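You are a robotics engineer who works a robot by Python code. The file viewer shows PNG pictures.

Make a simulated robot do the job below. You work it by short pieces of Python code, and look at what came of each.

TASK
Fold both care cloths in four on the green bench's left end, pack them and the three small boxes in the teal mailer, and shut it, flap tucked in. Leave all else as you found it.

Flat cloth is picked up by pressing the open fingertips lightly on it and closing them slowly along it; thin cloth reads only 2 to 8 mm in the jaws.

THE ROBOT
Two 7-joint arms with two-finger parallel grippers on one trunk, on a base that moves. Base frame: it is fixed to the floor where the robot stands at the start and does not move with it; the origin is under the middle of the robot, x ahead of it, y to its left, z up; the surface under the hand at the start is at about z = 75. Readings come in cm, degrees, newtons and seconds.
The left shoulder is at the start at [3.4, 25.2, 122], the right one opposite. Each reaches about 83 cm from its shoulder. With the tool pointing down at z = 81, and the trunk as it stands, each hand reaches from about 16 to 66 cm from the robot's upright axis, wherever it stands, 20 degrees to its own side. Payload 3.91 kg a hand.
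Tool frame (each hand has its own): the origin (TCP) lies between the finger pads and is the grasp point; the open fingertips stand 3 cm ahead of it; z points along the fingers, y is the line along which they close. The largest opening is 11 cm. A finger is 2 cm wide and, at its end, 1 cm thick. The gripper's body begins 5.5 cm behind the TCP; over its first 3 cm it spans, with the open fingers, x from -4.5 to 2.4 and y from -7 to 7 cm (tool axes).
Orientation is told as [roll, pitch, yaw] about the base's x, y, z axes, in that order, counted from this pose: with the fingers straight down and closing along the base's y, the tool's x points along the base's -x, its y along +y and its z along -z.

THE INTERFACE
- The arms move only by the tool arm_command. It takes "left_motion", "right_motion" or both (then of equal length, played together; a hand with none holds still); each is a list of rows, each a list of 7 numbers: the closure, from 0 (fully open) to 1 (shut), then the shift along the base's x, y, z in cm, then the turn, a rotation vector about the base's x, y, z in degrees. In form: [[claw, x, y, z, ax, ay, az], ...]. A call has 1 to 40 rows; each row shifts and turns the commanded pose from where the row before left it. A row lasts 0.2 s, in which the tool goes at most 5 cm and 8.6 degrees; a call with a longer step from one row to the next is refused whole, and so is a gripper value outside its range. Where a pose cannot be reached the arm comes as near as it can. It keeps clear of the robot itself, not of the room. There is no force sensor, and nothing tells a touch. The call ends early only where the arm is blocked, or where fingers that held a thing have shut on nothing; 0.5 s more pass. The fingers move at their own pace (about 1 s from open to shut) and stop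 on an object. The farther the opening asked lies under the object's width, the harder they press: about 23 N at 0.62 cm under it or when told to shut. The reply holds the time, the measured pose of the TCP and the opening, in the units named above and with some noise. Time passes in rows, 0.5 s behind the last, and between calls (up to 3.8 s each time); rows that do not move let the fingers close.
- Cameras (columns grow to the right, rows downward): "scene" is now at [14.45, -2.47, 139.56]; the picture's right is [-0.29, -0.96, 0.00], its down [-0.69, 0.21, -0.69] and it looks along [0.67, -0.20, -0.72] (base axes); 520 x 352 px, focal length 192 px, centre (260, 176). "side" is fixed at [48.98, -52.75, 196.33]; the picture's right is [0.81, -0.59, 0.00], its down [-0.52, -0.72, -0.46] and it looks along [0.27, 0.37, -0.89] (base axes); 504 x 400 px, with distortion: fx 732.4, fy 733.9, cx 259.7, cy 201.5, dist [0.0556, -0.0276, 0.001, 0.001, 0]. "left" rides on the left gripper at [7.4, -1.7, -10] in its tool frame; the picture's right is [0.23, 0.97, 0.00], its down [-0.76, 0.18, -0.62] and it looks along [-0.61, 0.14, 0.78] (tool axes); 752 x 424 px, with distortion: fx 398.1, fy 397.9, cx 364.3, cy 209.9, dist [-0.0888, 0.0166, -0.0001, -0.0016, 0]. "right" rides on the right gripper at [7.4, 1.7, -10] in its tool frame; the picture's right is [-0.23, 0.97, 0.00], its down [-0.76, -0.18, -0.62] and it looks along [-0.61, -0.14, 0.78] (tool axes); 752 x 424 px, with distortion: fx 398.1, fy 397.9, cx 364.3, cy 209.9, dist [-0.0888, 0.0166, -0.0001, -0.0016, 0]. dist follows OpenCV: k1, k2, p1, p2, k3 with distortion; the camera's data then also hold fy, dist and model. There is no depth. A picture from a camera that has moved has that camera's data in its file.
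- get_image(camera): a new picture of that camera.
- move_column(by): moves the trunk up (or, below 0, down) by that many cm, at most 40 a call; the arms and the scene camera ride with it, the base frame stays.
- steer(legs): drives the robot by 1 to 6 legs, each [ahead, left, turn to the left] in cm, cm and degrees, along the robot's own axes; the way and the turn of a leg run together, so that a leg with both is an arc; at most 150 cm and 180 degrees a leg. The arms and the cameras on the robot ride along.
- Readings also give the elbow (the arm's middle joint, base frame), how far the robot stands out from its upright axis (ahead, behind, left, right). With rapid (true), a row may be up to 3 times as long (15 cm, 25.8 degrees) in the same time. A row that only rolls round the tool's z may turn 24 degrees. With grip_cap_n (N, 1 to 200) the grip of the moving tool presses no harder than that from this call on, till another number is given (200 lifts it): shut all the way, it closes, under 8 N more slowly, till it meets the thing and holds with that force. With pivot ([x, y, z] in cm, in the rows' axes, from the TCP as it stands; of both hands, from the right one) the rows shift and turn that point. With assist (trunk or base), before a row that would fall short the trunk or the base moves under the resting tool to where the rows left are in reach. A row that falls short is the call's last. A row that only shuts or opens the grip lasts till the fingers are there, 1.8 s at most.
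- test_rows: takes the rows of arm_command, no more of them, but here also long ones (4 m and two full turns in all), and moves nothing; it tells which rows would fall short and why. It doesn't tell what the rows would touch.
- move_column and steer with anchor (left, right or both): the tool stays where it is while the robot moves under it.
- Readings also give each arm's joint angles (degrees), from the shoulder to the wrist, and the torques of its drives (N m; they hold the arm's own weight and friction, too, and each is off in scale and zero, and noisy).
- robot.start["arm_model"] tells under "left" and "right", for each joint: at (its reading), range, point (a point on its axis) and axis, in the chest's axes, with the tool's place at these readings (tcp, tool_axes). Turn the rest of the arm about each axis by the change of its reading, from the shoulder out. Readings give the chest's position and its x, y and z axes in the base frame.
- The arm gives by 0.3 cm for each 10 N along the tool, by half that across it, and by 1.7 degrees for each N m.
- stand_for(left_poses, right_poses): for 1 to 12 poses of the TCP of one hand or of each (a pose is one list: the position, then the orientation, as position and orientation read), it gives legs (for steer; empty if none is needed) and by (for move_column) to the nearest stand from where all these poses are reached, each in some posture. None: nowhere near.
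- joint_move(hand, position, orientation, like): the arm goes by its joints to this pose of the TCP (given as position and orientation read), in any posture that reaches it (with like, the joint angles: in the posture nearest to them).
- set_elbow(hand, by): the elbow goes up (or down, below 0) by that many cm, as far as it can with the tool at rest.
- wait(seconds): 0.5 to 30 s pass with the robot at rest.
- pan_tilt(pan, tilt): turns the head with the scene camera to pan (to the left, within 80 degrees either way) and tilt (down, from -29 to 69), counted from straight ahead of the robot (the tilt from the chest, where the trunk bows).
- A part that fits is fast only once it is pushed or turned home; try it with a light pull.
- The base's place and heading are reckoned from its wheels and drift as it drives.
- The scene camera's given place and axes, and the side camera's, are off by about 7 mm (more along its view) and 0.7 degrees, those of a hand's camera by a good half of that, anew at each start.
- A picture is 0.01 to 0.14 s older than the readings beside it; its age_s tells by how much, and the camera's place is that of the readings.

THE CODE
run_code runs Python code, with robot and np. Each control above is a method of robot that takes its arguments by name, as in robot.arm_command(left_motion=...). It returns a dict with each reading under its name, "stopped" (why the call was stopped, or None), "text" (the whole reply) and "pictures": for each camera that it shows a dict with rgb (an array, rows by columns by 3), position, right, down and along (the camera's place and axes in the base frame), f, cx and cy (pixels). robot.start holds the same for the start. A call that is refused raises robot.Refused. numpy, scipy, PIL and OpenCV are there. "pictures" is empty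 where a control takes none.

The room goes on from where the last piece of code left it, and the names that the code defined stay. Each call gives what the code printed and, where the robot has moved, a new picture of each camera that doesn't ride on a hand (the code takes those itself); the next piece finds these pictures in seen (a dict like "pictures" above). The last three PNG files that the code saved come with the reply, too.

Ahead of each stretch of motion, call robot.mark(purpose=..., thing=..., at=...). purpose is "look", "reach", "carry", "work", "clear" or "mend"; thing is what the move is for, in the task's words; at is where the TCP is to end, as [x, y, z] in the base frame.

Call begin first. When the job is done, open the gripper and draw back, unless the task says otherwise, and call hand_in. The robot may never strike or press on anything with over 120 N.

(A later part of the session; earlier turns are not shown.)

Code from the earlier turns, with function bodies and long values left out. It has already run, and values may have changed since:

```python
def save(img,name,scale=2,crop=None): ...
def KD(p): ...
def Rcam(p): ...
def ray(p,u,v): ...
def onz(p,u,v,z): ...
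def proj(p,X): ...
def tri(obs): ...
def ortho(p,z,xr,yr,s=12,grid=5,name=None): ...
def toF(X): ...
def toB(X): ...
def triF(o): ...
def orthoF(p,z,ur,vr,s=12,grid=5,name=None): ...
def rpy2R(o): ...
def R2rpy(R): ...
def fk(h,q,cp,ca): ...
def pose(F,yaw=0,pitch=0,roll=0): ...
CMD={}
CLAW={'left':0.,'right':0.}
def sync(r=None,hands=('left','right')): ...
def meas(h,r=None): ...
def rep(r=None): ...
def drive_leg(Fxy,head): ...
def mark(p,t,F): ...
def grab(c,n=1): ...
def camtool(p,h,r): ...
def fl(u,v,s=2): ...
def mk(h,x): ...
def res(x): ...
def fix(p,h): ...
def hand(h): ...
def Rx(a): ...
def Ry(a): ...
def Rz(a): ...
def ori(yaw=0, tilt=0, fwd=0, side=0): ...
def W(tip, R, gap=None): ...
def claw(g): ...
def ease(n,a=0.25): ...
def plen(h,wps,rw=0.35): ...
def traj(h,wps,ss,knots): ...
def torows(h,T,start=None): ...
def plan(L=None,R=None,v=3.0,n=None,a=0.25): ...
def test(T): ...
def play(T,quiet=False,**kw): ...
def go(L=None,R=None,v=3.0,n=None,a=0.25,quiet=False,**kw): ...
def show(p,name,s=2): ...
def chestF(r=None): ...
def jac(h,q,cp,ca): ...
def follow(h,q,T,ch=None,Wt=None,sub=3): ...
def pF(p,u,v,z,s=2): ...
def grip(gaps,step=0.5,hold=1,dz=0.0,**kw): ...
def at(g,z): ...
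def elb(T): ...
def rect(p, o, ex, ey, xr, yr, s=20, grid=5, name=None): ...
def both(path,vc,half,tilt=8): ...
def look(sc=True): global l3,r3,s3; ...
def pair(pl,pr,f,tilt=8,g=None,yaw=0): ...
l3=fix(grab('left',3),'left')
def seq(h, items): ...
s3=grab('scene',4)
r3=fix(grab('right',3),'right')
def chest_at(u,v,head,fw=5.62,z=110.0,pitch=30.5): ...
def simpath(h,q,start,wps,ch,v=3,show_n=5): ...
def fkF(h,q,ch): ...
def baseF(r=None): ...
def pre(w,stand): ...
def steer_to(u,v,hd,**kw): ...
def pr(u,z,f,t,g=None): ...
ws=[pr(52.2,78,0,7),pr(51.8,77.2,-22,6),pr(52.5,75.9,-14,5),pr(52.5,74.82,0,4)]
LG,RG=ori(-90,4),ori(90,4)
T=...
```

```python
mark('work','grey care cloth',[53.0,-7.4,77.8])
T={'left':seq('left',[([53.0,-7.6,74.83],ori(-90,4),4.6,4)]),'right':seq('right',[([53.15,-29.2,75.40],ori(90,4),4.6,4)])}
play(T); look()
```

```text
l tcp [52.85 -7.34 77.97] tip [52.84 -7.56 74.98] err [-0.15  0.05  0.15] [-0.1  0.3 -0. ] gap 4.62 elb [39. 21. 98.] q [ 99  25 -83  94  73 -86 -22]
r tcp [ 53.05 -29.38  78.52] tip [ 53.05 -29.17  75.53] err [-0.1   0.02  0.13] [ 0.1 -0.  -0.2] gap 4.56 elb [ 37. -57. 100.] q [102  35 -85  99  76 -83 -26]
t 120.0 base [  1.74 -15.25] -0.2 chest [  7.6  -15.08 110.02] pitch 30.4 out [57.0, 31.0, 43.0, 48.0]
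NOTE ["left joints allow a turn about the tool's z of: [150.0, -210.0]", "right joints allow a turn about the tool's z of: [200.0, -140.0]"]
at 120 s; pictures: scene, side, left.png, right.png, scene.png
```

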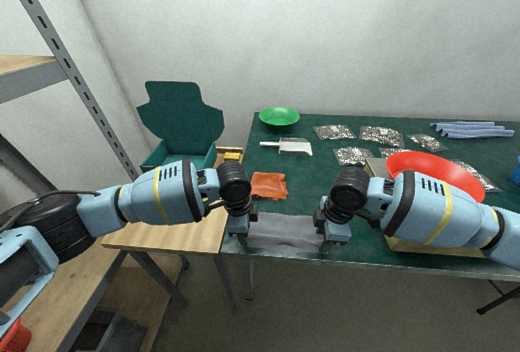

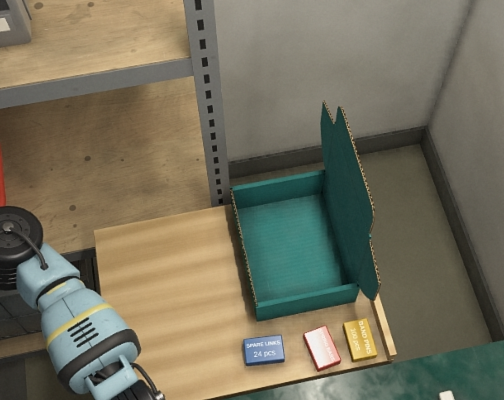

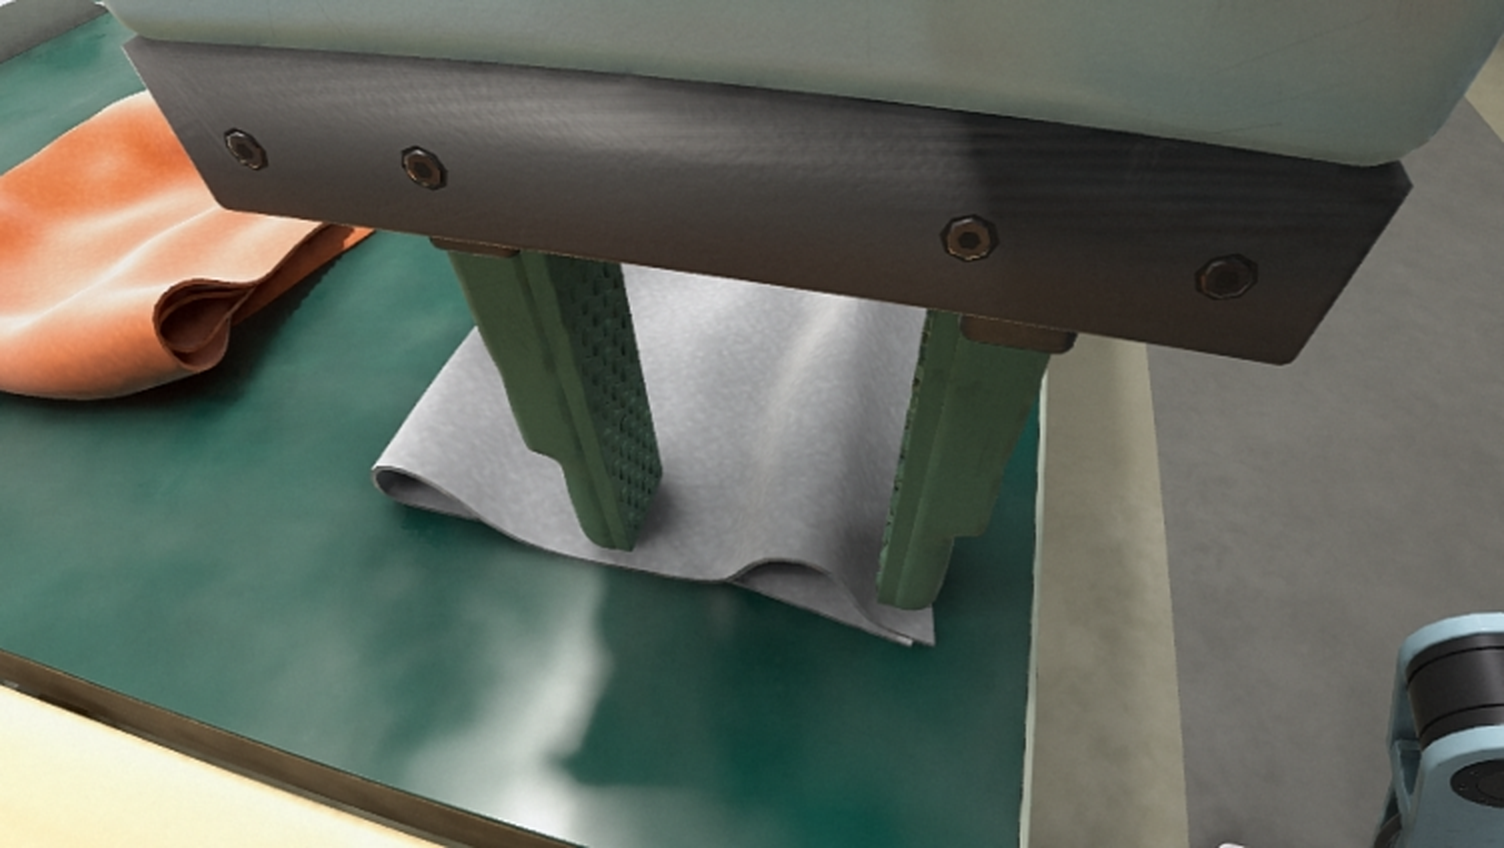

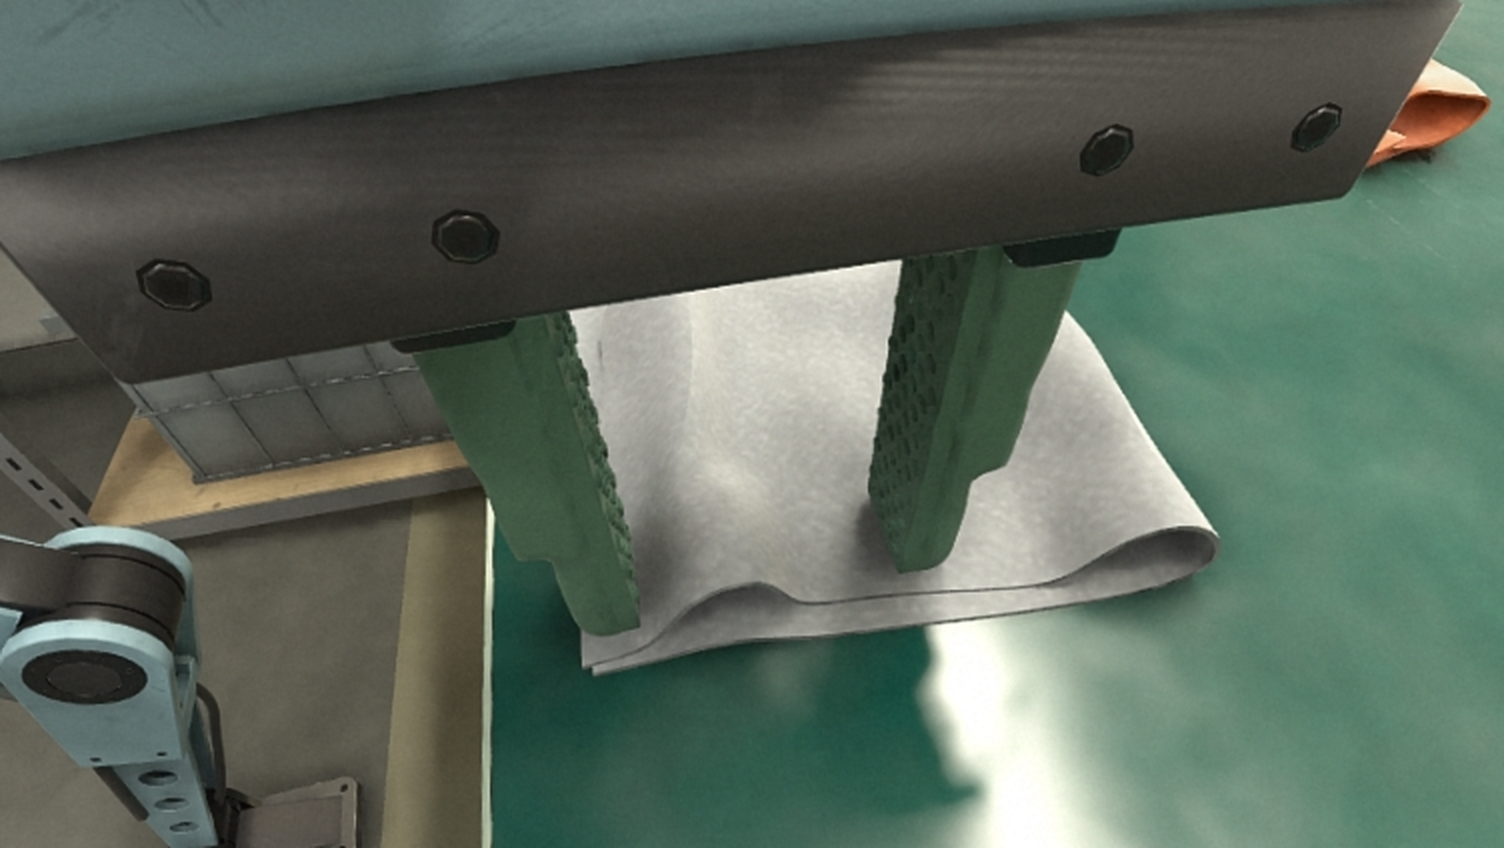

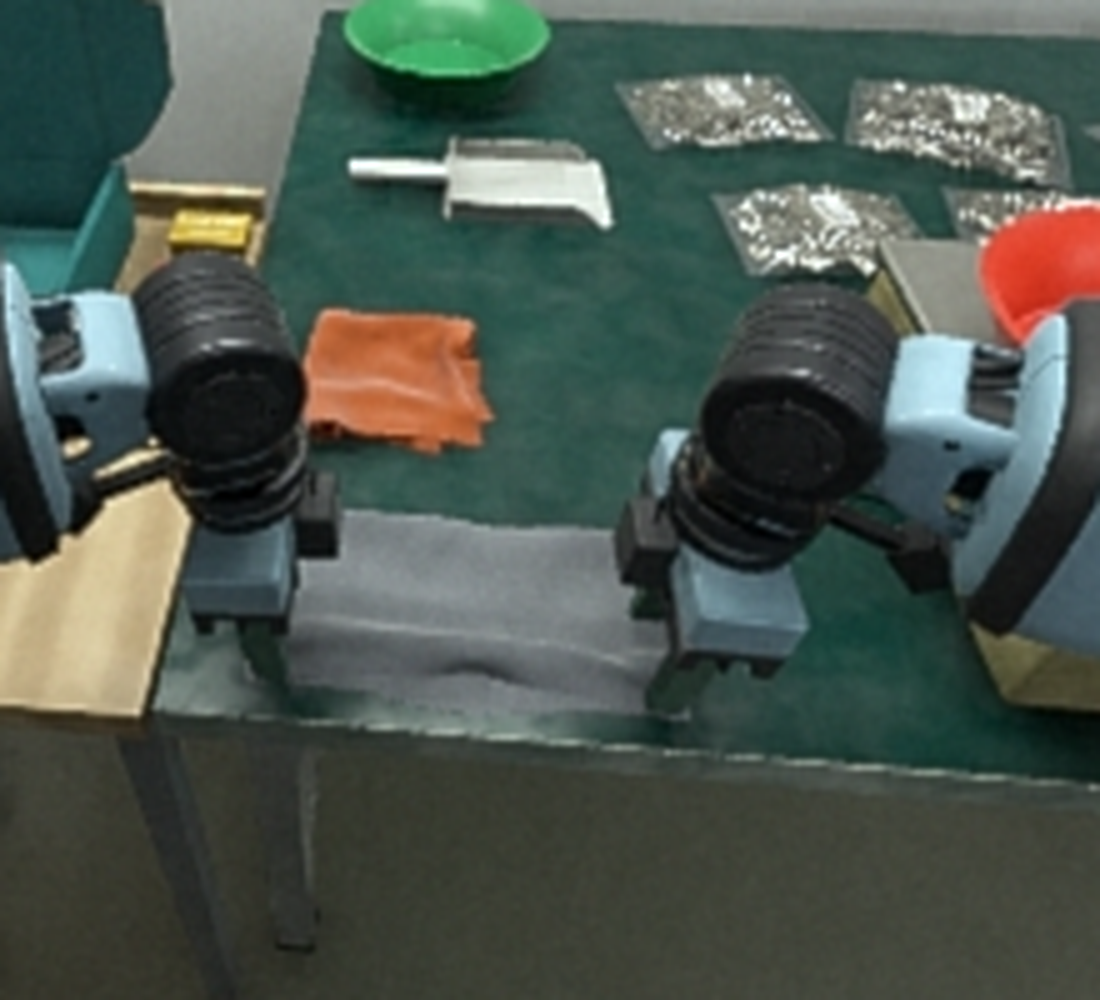

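```python
zr=75.35
for nm,(u,v) in dict(bot_near=(593,673),bot2=(700,646),bot3=(800,636),bot4=(920,626),bot5=(1050,609),bot6=(1190,578),top_near=(582,666),top3=(800,602),top4=(910,596),top5=(1040,585)).items(): print(nm,pF(r3,u,v,zr+(0.15 if 'top' in nm else 0)).round(2))
print('fold R',pF(r3,1218,545,zr+0.8).round(2))
for nm,(u,v) in dict(bot_near=(908,645),top_near=(934,644),mid=(720,581),m2=(600,566),m3=(520,543),bot_far=(400,503)).items(): print('L',nm,pF(l3,u,v,74.95).round(2))
print('fold L',pF(l3,372,474,75.6).round(2))
orthoF(s3,75.2,(44,88),(-38,2),s=22,name='o.png')
Lw=[W([53,-7.2,78],ori(-90,4),4.6),W([51,4,84],ori(-80,10),4.6),W([50,17,84],ori(-60,15),4.6)]
Rw=[W([53.3,-29.3,78.5],ori(88,4),4.6),W([54.5,-29.5,81],ori(45,4),3.6),W([55.8,-29.3,78.5],ori(0,4,0,2),3.0)]
T=plan(Lw,Rw,v=3.0); test(T); elb(T)
```

```text
bot_near [ 49.92 -30.75  75.35]
bot2 [ 51.76 -30.67  75.35]
bot3 [ 53.46 -30.88  75.35]
bot4 [ 55.51 -31.18  75.35]
bot5 [ 57.84 -31.43  75.35]
bot6 [ 60.63 -31.49  75.35]
top_near [ 49.78 -30.67  75.5 ]
top3 [ 53.6  -30.32  75.5 ]
top4 [ 55.5  -30.66  75.5 ]
top5 [ 57.81 -31.01  75.5 ]
fold R [ 60.92 -31.39  76.15]
L bot_near [49.89 -5.81 74.95]
L top_near [49.44 -5.93 74.95]
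L mid [53.44 -6.31 74.95]
L m2 [55.73 -6.09 74.95]
L m3 [57.43 -6.2  74.95]
L bot_far [60.26 -6.49 74.95]
fold L [60.72 -6.61 75.6 ]
test 15 rows: every row is in reach
l 0 elb [39. 21. 98.] wr [53. -6. 98.] q [100.  25. -82.  94.  73. -86. -22.] e 0.0
l 2 elb [ 39.  22. 100.] wr [ 53.  -5. 101.] q [102.  27. -80.  97.  76. -89. -21.] e 0.0
l 5 elb [ 36.  29. 102.] wr [ 51.   2. 105.] q [103.  39. -75. 107.  81. -90. -18.] e 0.0
l 7 elb [ 33.  33. 102.] wr [ 50.   8. 106.] q [102.  48. -73. 111.  83. -88. -19.] e 0.0
l 9 elb [ 29.  36. 103.] wr [ 49.  13. 106.] q [100.  56. -71. 114.  84. -85. -18.] e 0.0
l 12 elb [ 24.  40. 104.] wr [ 48.  20. 105.] q [ 97.  67. -69. 115.  86. -80. -18.] e 0.0
l 14 elb [ 23.  40. 104.] wr [ 47.  22. 105.] q [ 96.  70. -68. 114.  87. -78. -18.] e 0.0
r 0 elb [ 37. -57. 101.] wr [ 53. -31.  98.] q [103.  35. -85.  99.  77. -83. -26.] e 0.0
r 2 elb [ 37. -57. 102.] wr [ 53. -31. 101.] q [105.  35. -83. 100.  79. -86. -21.] e 0.0
r 5 elb [ 37. -57. 102.] wr [ 53. -31. 103.] q [106.  35. -81. 101.  78. -88.   4.] e 0.0
r 7 elb [ 37. -57. 102.] wr [ 53. -31. 103.] q [105.  35. -81. 101.  77. -89.  20.] e 0.0
r 9 elb [ 37. -57. 102.] wr [ 54. -30. 103.] q [105.  34. -80. 100.  75. -89.  35.] e 0.0
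r 12 elb [ 37. -56. 100.] wr [ 54. -30. 101.] q [102.  33. -79.  98.  73. -89.  56.] e 0.0
r 14 elb [ 37. -56. 100.] wr [ 54. -30. 100.] q [101.  33. -79.  97.  72. -89.  62.] e 0.0
at 120 s; pictures: scene, side, o.png
```

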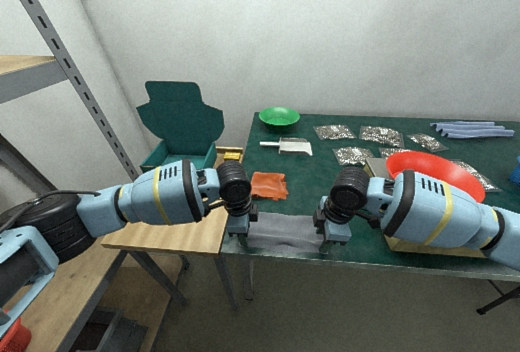

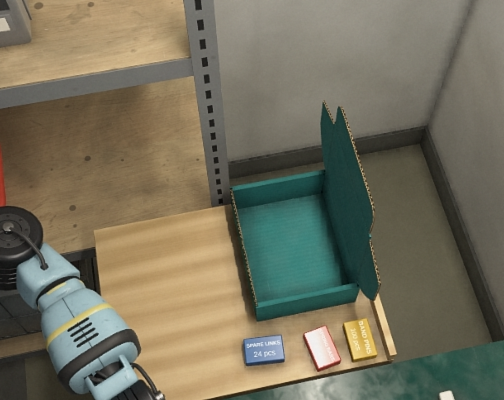

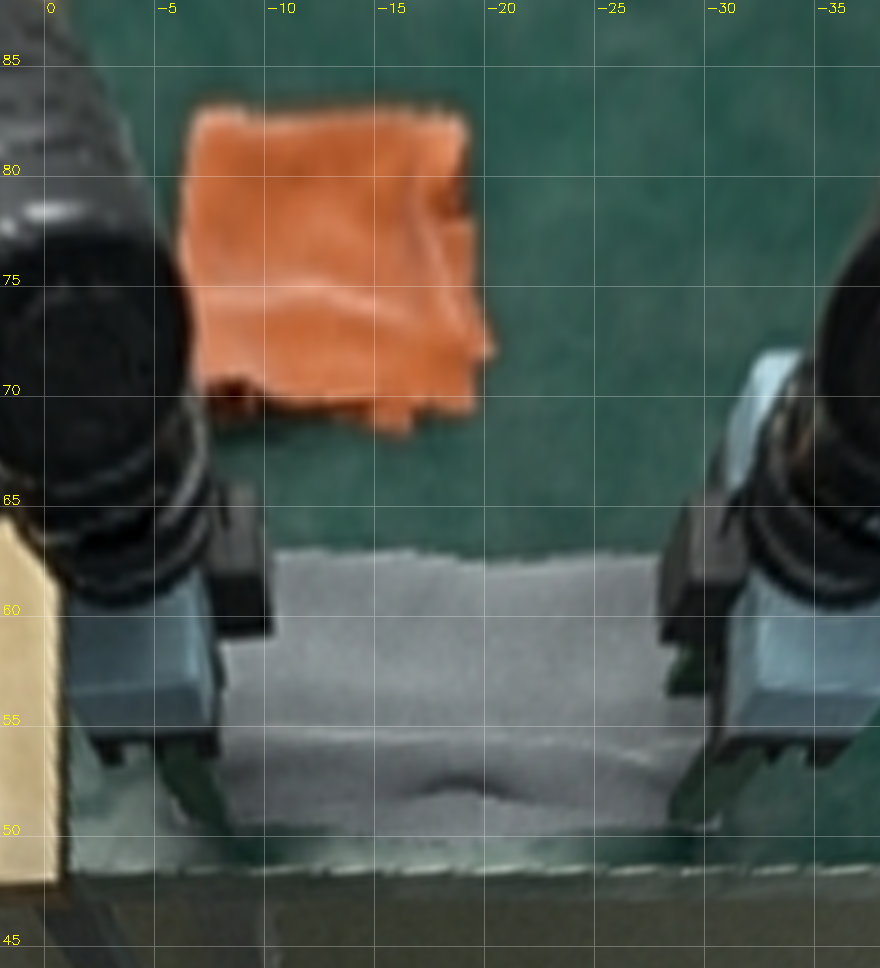

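```python
mark('reach','grey care cloth',[55.7,-29.1,80.3])
Lw=[W([53,-7.2,78],ori(-90,4),4.6),W([51.5,4,83],ori(-85,10),4.6),W([52,16,83],ori(-75,15),4.6)]
Rw=[W([53.3,-29.3,78.5],ori(88,4),4.6),W([54.5,-29.4,80],ori(45,3),3.8),W([55.7,-29.1,77.3],ori(0,0,0,2),3.2)]
go(Lw,Rw,v=3.0); look()
orthoF(r3,75.4,(48,64),(-36,-22),s=55,grid=1,name='o.png')
```

```text
l tcp [51.78 16.87 85.91] tip [51.97 16.11 83.01] err [-0.02  0.12  0.01] [-0.2  0.1 -0.3] gap 4.62 elb [ 25.  39. 104.] q [ 98  65 -70 107  90 -80 -36]
r tcp [ 55.73 -29.11  80.44] tip [ 55.74 -29.    77.44] err [0.03 0.09 0.14] [ 0.1 -0.2  0. ] gap 3.36 elb [ 38. -55. 100.] q [101  31 -79  93  74 -89  60]
t 123.4 base [  1.75 -15.25] -0.2 chest [  7.65 -15.05 110.09] pitch 30.4 out [59.0, 30.0, 62.0, 47.0]
NOTE ["left joints allow a turn about the tool's z of: [130.0, -200.0]", "right joints allow a turn about the tool's z of: [120.0, -230.0]"]
at 123 s; pictures: scene, side, right.png, scene.png, o.png
```

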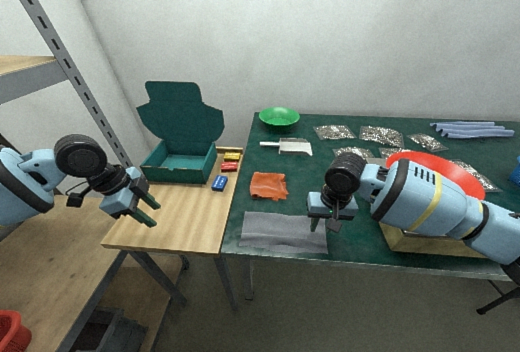

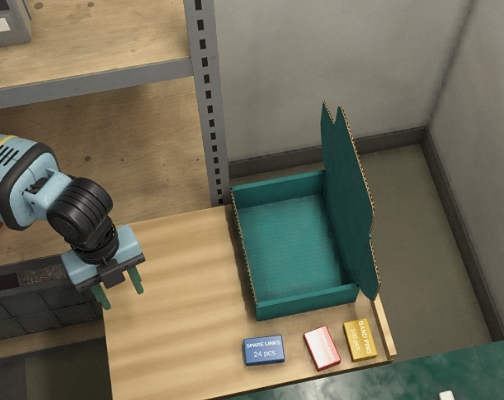

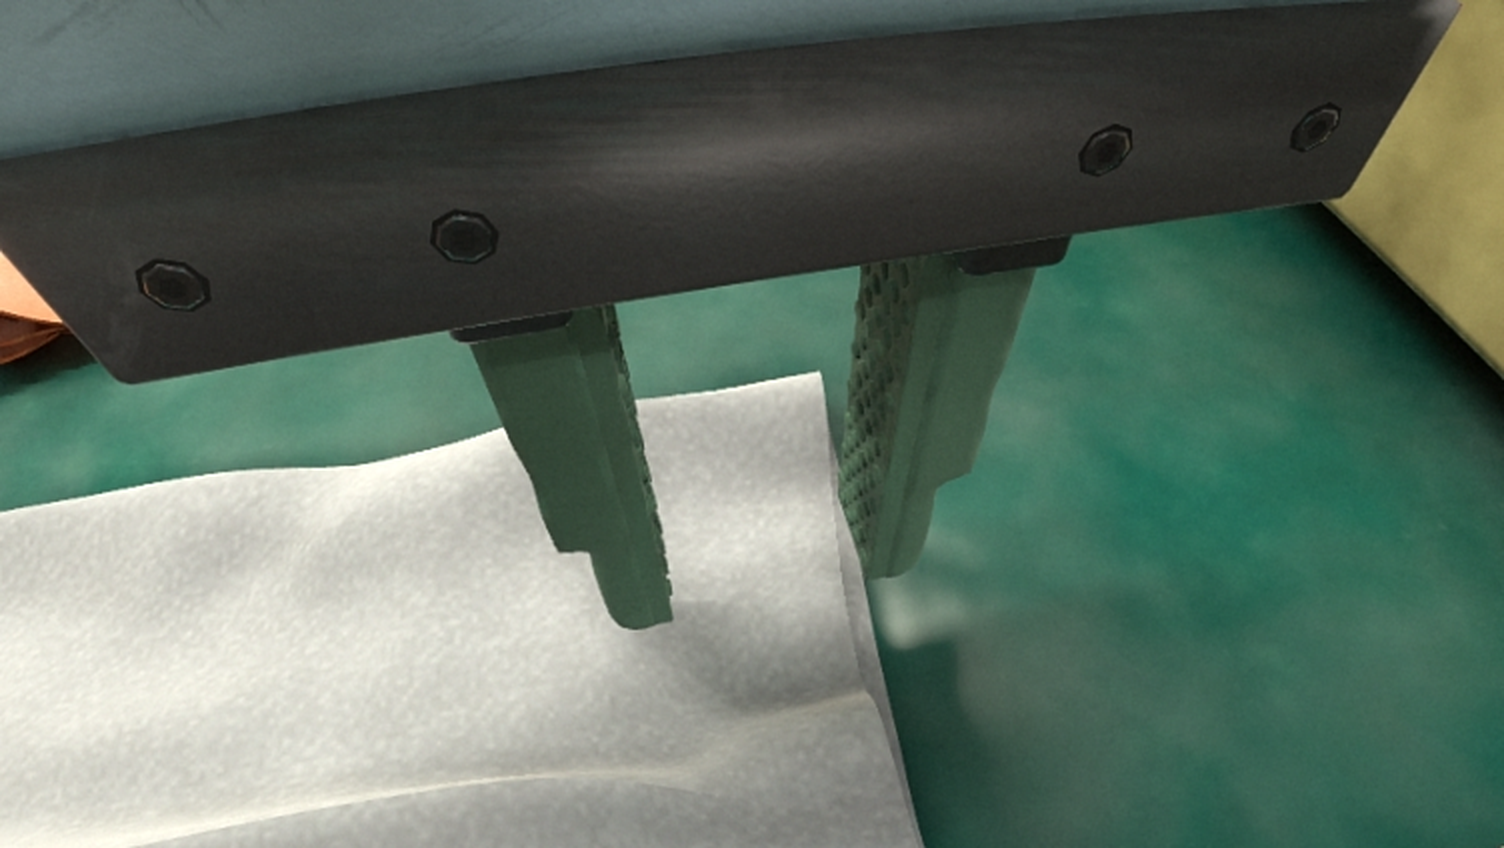

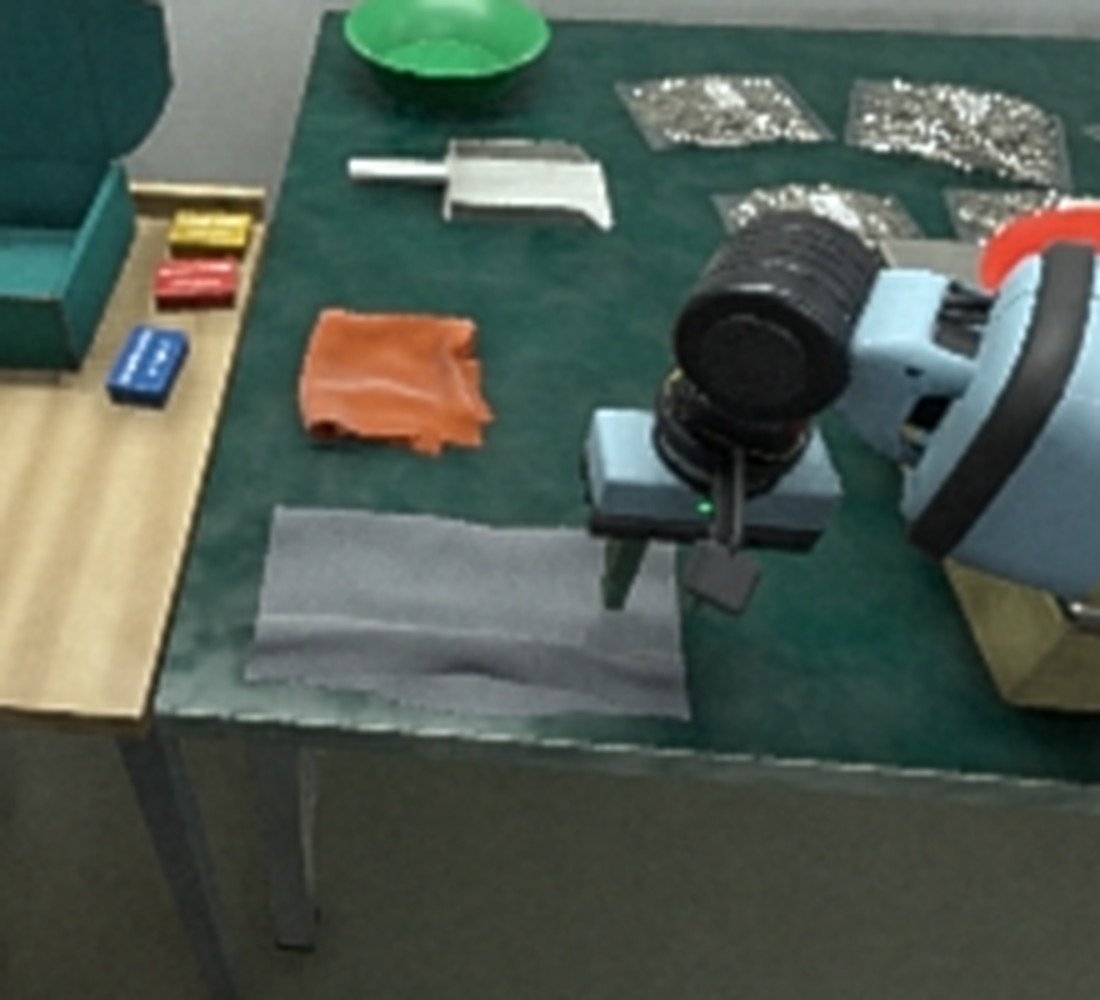

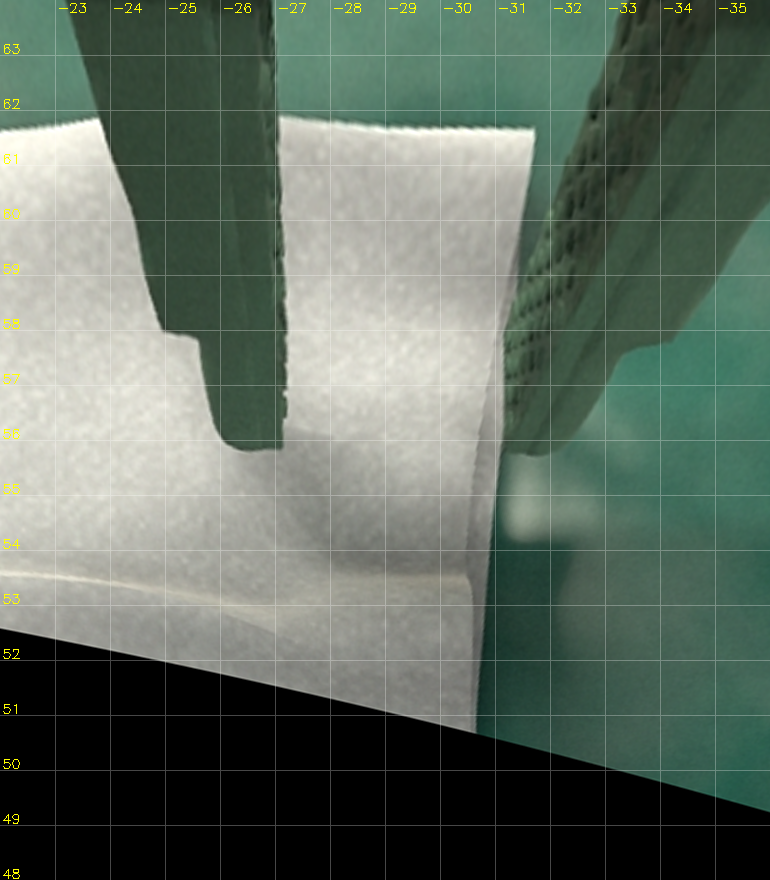

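```python
mark('reach','grey care cloth',[55.6,-29.1,78.2])
Q=ori(-5,0,0,2)
T=seq('right',[([55.6,-29.03,75.9],Q,3.2,2),([55.6,-29.03,75.2],Q,3.2,2)])
play({'right':T}); r3=hand('right'); show(r3,'right.png')
```

```text
l tcp [51.76 16.79 85.95] tip [51.95 16.03 83.05] err [-0.04  0.04  0.05] [-0.2  0.1 -0.3] gap 4.62 elb [ 25.  39. 104.] q [ 98  65 -70 107  90 -80 -36]
r tcp [ 55.65 -29.19  78.48] tip [ 55.66 -29.09  75.48] err [ 0.05 -0.05  0.28] [-0.2 -0.1 -0.3] gap 3.09 elb [ 38. -55.  99.] q [ 99  31 -80  92  73 -88  65]
t 124.8 base [  1.74 -15.25] -0.2 chest [  7.62 -15.06 110.09] pitch 30.4 out [58.0, 30.0, 61.0, 47.0]
NOTE ["right joints allow a turn about the tool's z of: [110.0, -240.0]"]
at 125 s; pictures: scene, side, right.png
```

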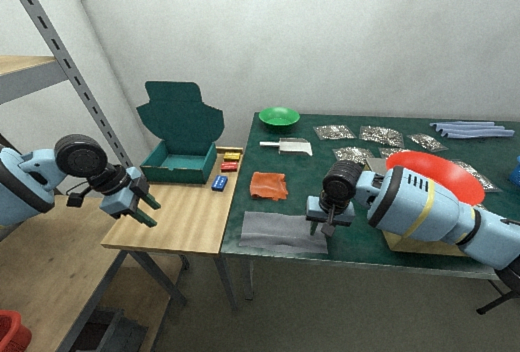

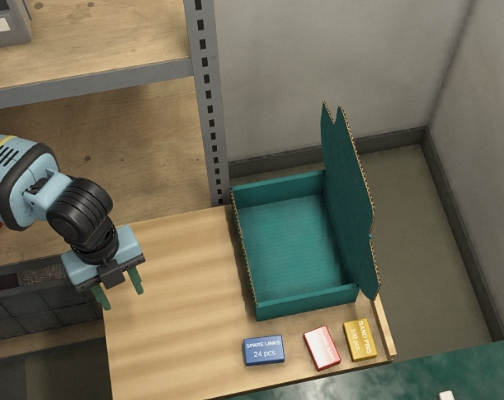

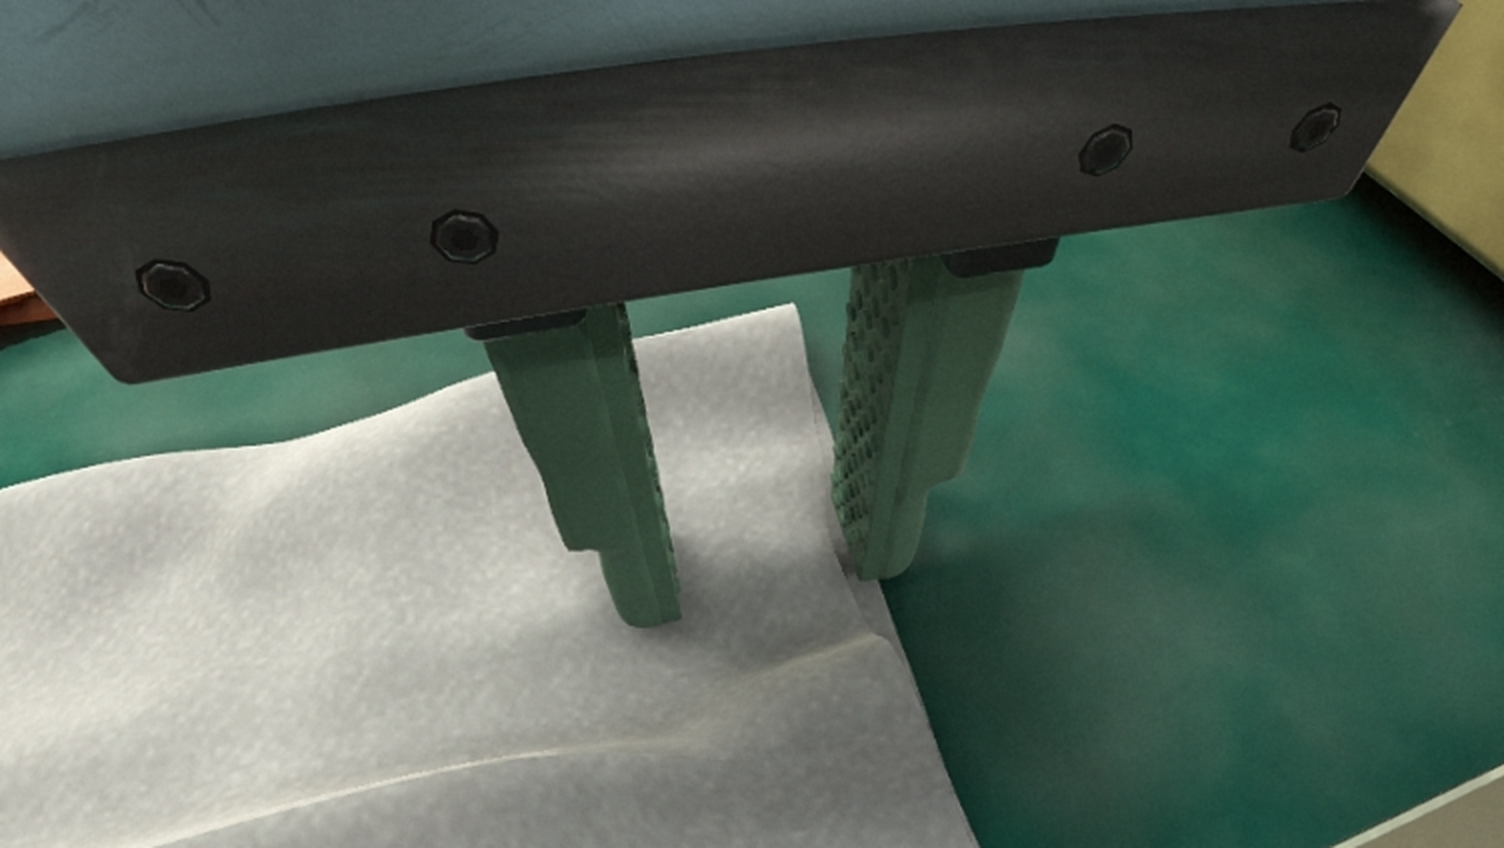

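```python
mark('work','grey care cloth',[55.7,-27.7,78.2])
T=seq('right',[([55.72,-27.6,75.25],Q,0.2,6),([55.72,-27.6,75.25],Q,0.0,1)])
play({'right':T}); r3=hand('right'); show(r3,'right.png')
```

```text
l tcp [51.77 16.79 85.95] tip [51.96 16.02 83.05] err [-0.03  0.04  0.05] [-0.2  0.1 -0.3] gap 4.62 elb [ 25.  39. 104.] q [ 98  65 -70 107  90 -80 -36]
r tcp [ 55.71 -27.78  78.41] tip [ 55.71 -27.69  75.41] err [-0.01 -0.08  0.16] [-0.2 -0.1 -0.2] gap 0.25 elb [ 38. -54.  98.] q [ 99  29 -80  91  72 -88  66]
t 126.6 base [  1.74 -15.25] -0.2 chest [  7.63 -15.08 110.09] pitch 30.4 out [59.0, 30.0, 61.0, 46.0]
NOTE ["right joints allow a turn about the tool's z of: [110.0, -240.0]"]
at 127 s; pictures: scene, side, right.png
```

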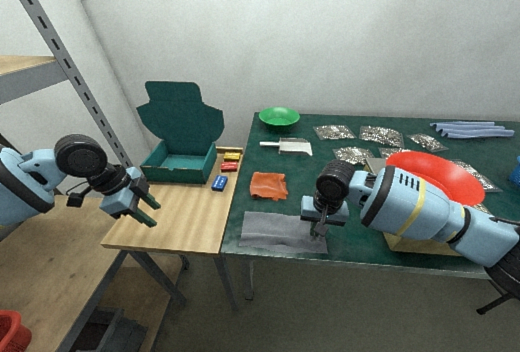

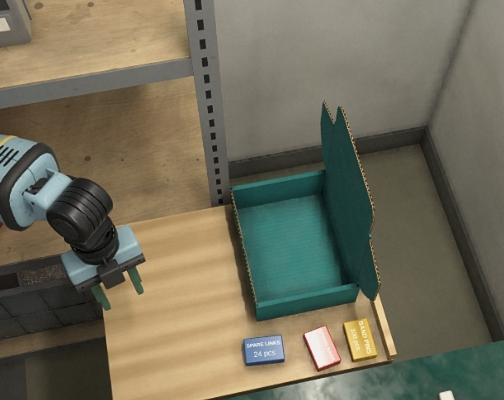

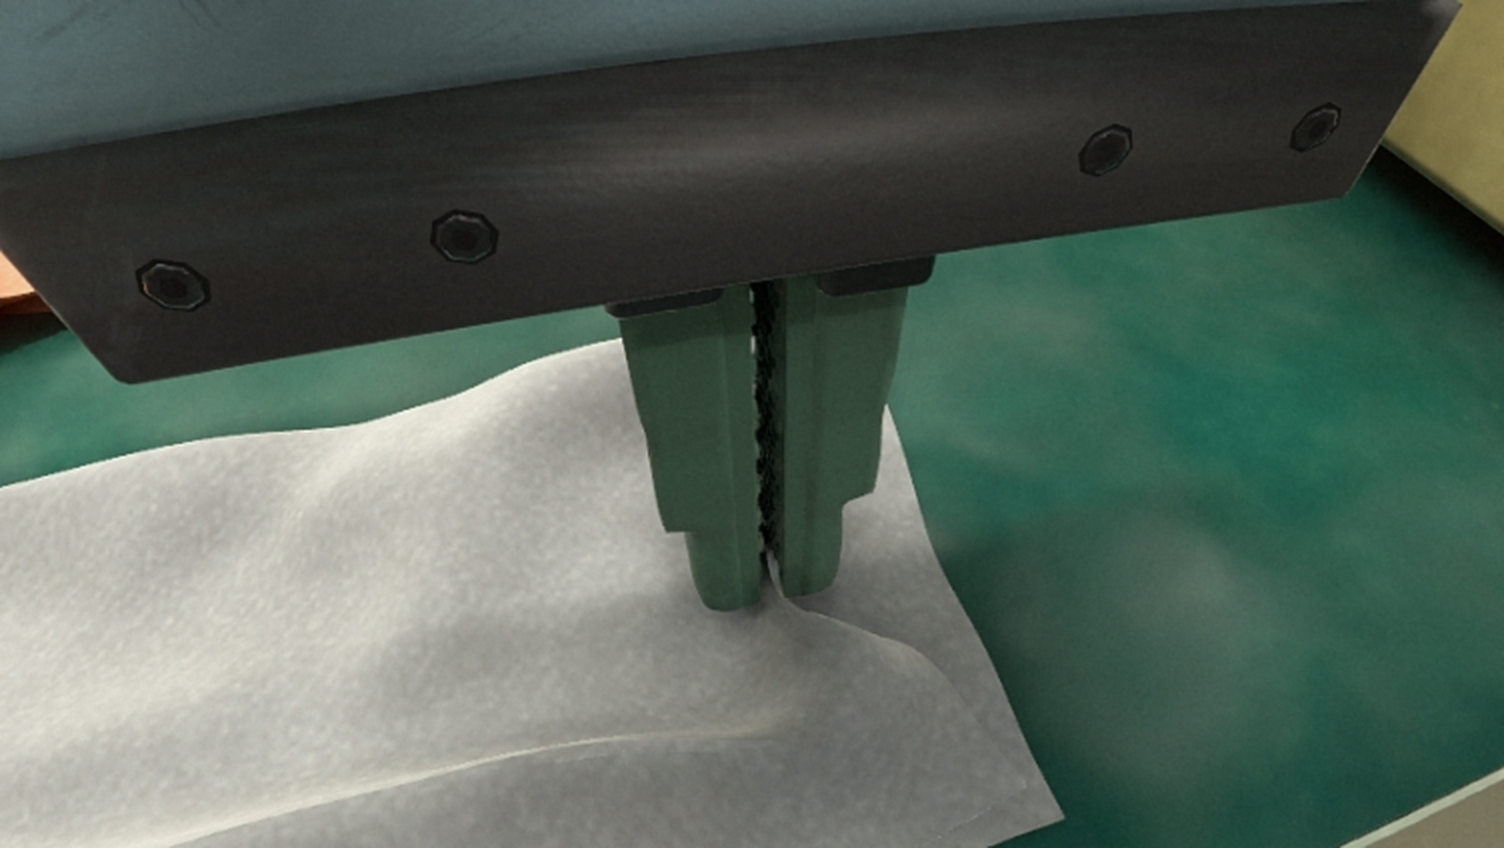

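```python
mark('mend','grey care cloth',[55.6,-29.1,78.3])
Q=ori(-5,0,0,6)
T=seq('right',[([55.62,-28.82,75.30],Q,2.7,4)])
play({'right':T}); r3=hand('right'); show(r3,'right.png')
```

```text
l tcp [51.75 16.82 85.94] tip [51.95 16.06 83.04] err [-0.04  0.07  0.04] [-0.2  0.1 -0.3] gap 4.62 elb [ 25.  39. 104.] q [ 98  65 -70 107  90 -80 -36]
r tcp [ 55.61 -28.95  78.58] tip [ 55.61 -28.62  75.6 ] err [-0.01  0.19  0.3 ] [ 0.3 -0.1  0.2] gap 2.65 elb [ 37. -56.  98.] q [ 97  32 -78  93  74 -85  63]
t 127.8 base [  1.75 -15.25] -0.2 chest [  7.62 -15.03 110.09] pitch 30.4 out [58.0, 30.0, 62.0, 48.0]
NOTE ["right joints allow a turn about the tool's z of: [110.0, -230.0]"]
at 128 s; pictures: scene, side, right.png
```

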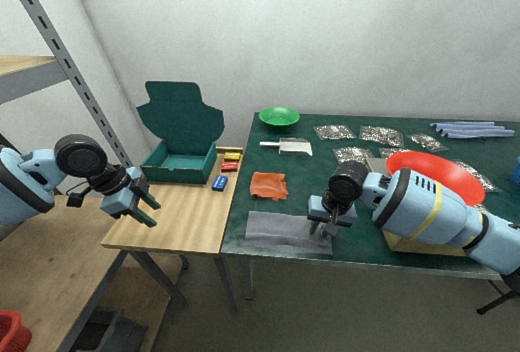

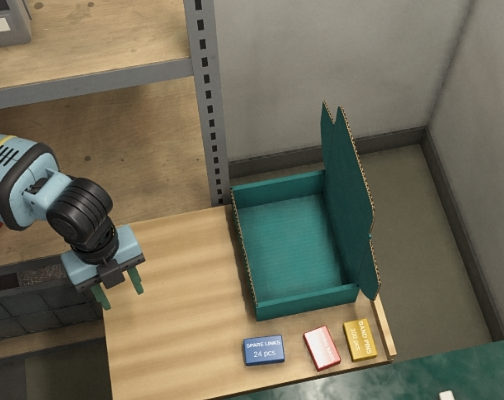

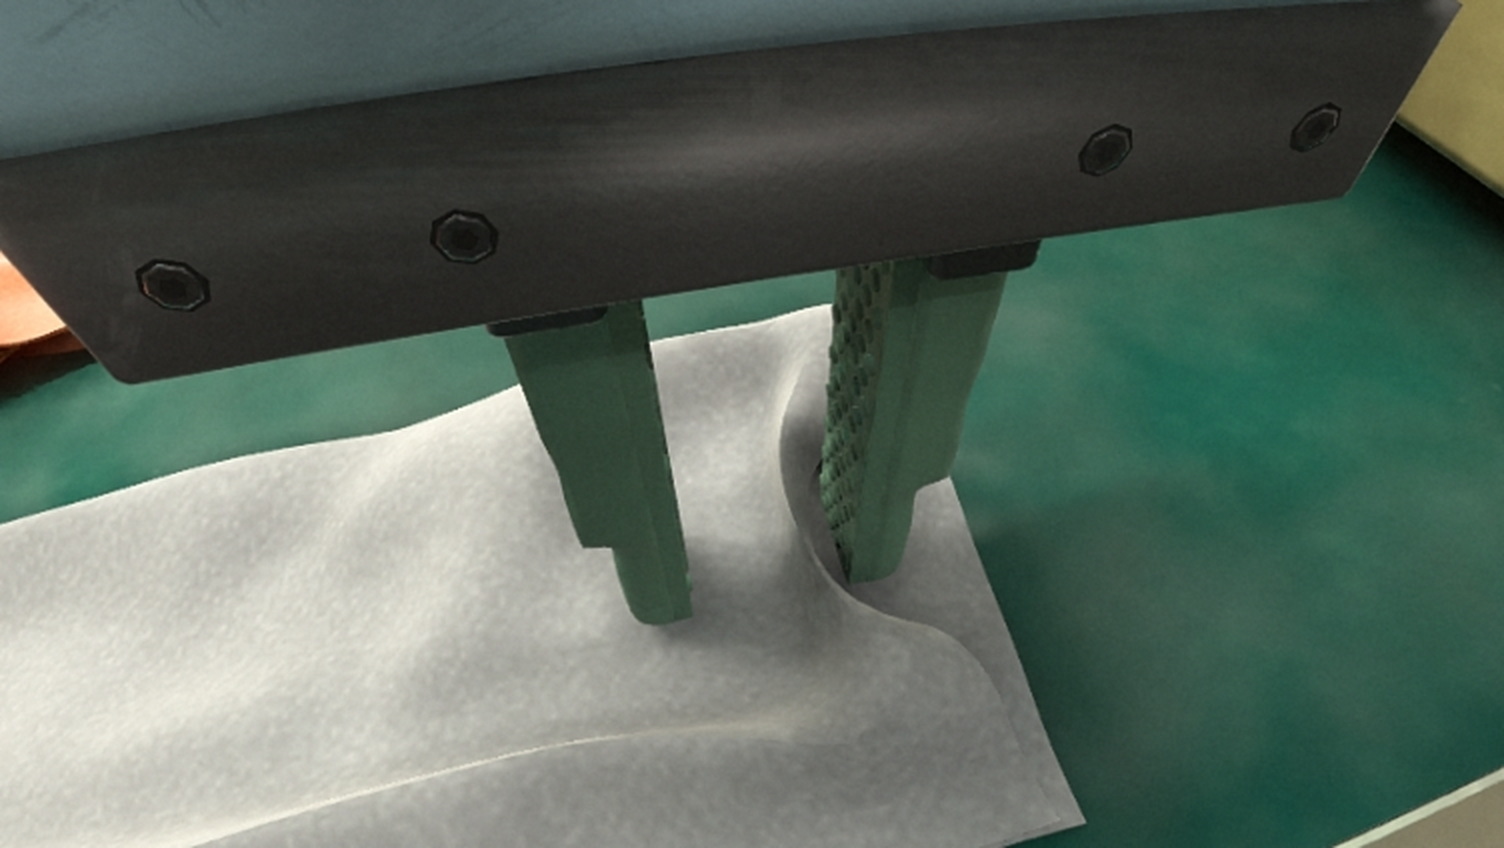

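```python
Q1=ori(-5,0,0,1); Q4=ori(-5,0,0,4.2)
T=seq('right',[([55.62,-28.7,75.28],ori(-5,0,0,1.5),2.7,1),([55.58,-29.2,75.28],Q1,3.7,2),([55.58,-29.2,75.28],Q4,3.7,1),([55.63,-28.5,75.24],Q4,1.8,4)])
play({'right':T}); r3=hand('right'); show(r3,'right.png')
```

```text
l tcp [51.77 16.84 85.91] tip [51.96 16.08 83.01] err [-0.03  0.09  0.01] [-0.2  0.1 -0.3] gap 4.62 elb [ 25.  39. 104.] q [ 98  65 -70 107  90 -80 -36]
r tcp [ 55.63 -28.87  78.49] tip [ 55.63 -28.67  75.5 ] err [-0.   -0.15  0.26] [-0.3  0.1 -0.3] gap 1.87 elb [ 37. -55.  98.] q [ 98  31 -78  92  73 -87  64]
t 129.7 base [  1.75 -15.25] -0.2 chest [  7.64 -15.07 110.08] pitch 30.4 out [59.0, 30.0, 62.0, 47.0]
NOTE ["right joints allow a turn about the tool's z of: [110.0, -230.0]"]
at 130 s; pictures: scene, side, right.png
```

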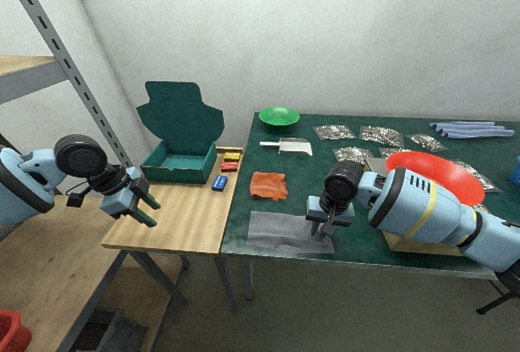

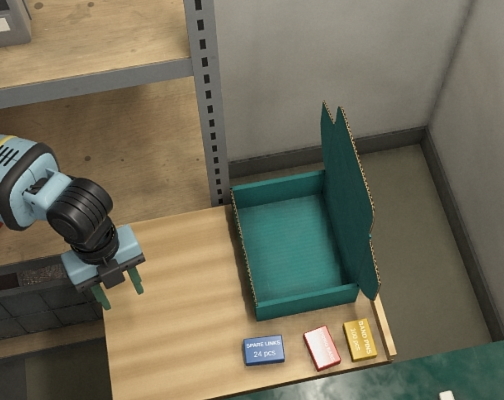

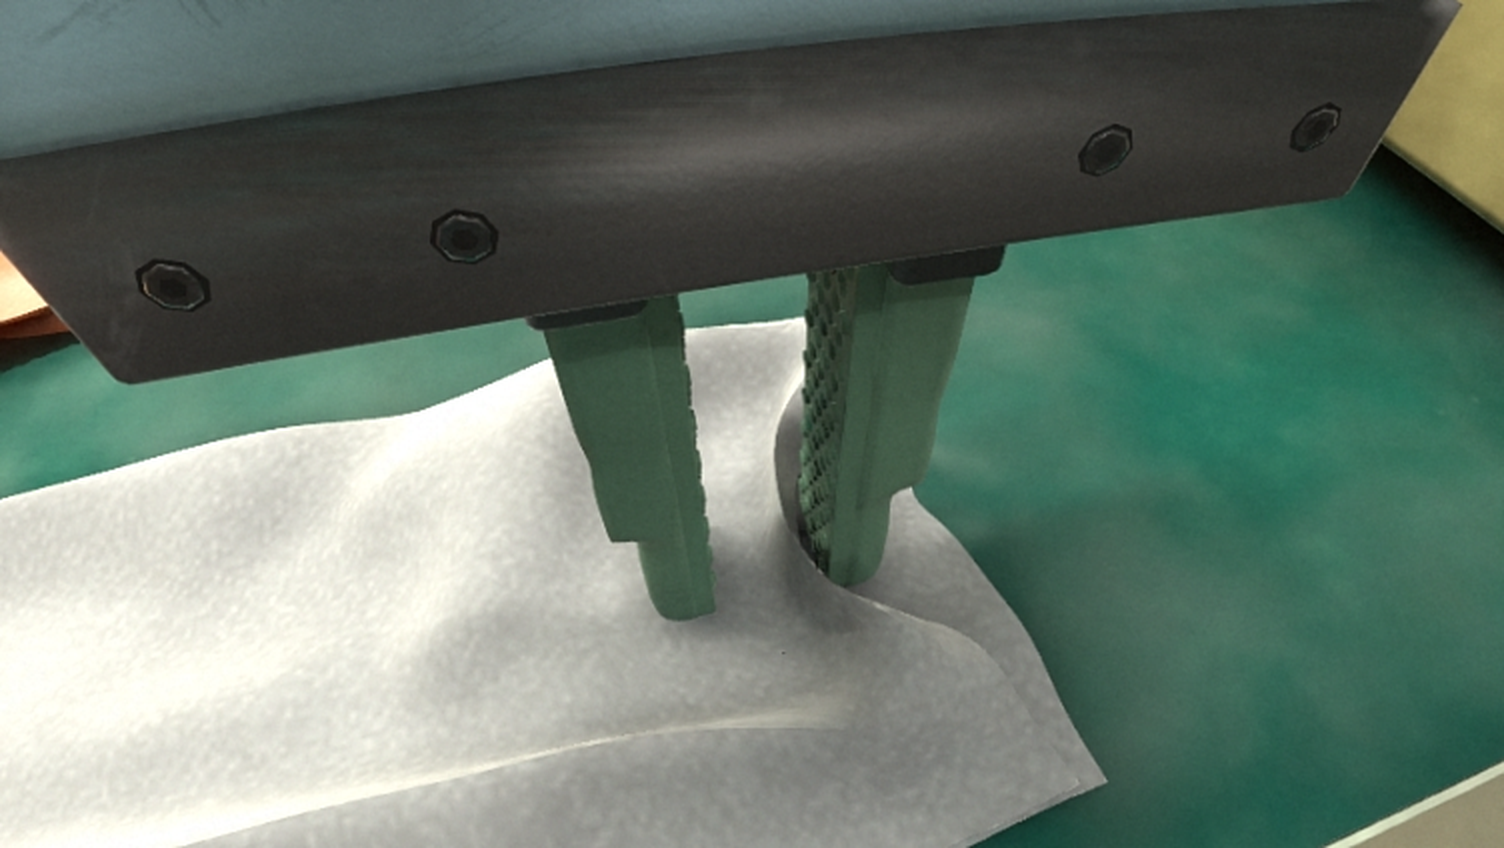

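```python
mark('work','grey care cloth',[55.7,-28.0,78.2])
Q5=ori(-5,0,0,5)
T=seq('right',[([55.7,-27.75,75.22],Q5,0.2,4),([55.7,-27.75,75.22],Q5,0.0,1)])
play({'right':T}); r3=hand('right'); show(r3,'right.png'); s3=grab('scene',3); orthoF(s3,75.2,(44,88),(-38,2),s=22,name='o.png')
```

```text
l tcp [51.77 16.83 85.93] tip [51.96 16.07 83.03] err [-0.03  0.08  0.03] [-0.2  0.1 -0.3] gap 4.62 elb [ 25.  39. 104.] q [ 98  65 -70 107  90 -80 -36]
r tcp [ 55.7  -28.06  78.45] tip [ 55.7  -27.82  75.46] err [-0.   -0.05  0.24] [-0.4 -0.  -0.2] gap 0.25 elb [ 38. -55.  98.] q [ 99  30 -79  92  74 -86  64]
t 131.1 base [  1.75 -15.25] -0.2 chest [  7.65 -15.08 110.05] pitch 30.4 out [59.0, 30.0, 61.0, 47.0]
NOTE ["right joints allow a turn about the tool's z of: [110.0, -230.0]"]
at 131 s; pictures: scene, side, right.png, o.png
```

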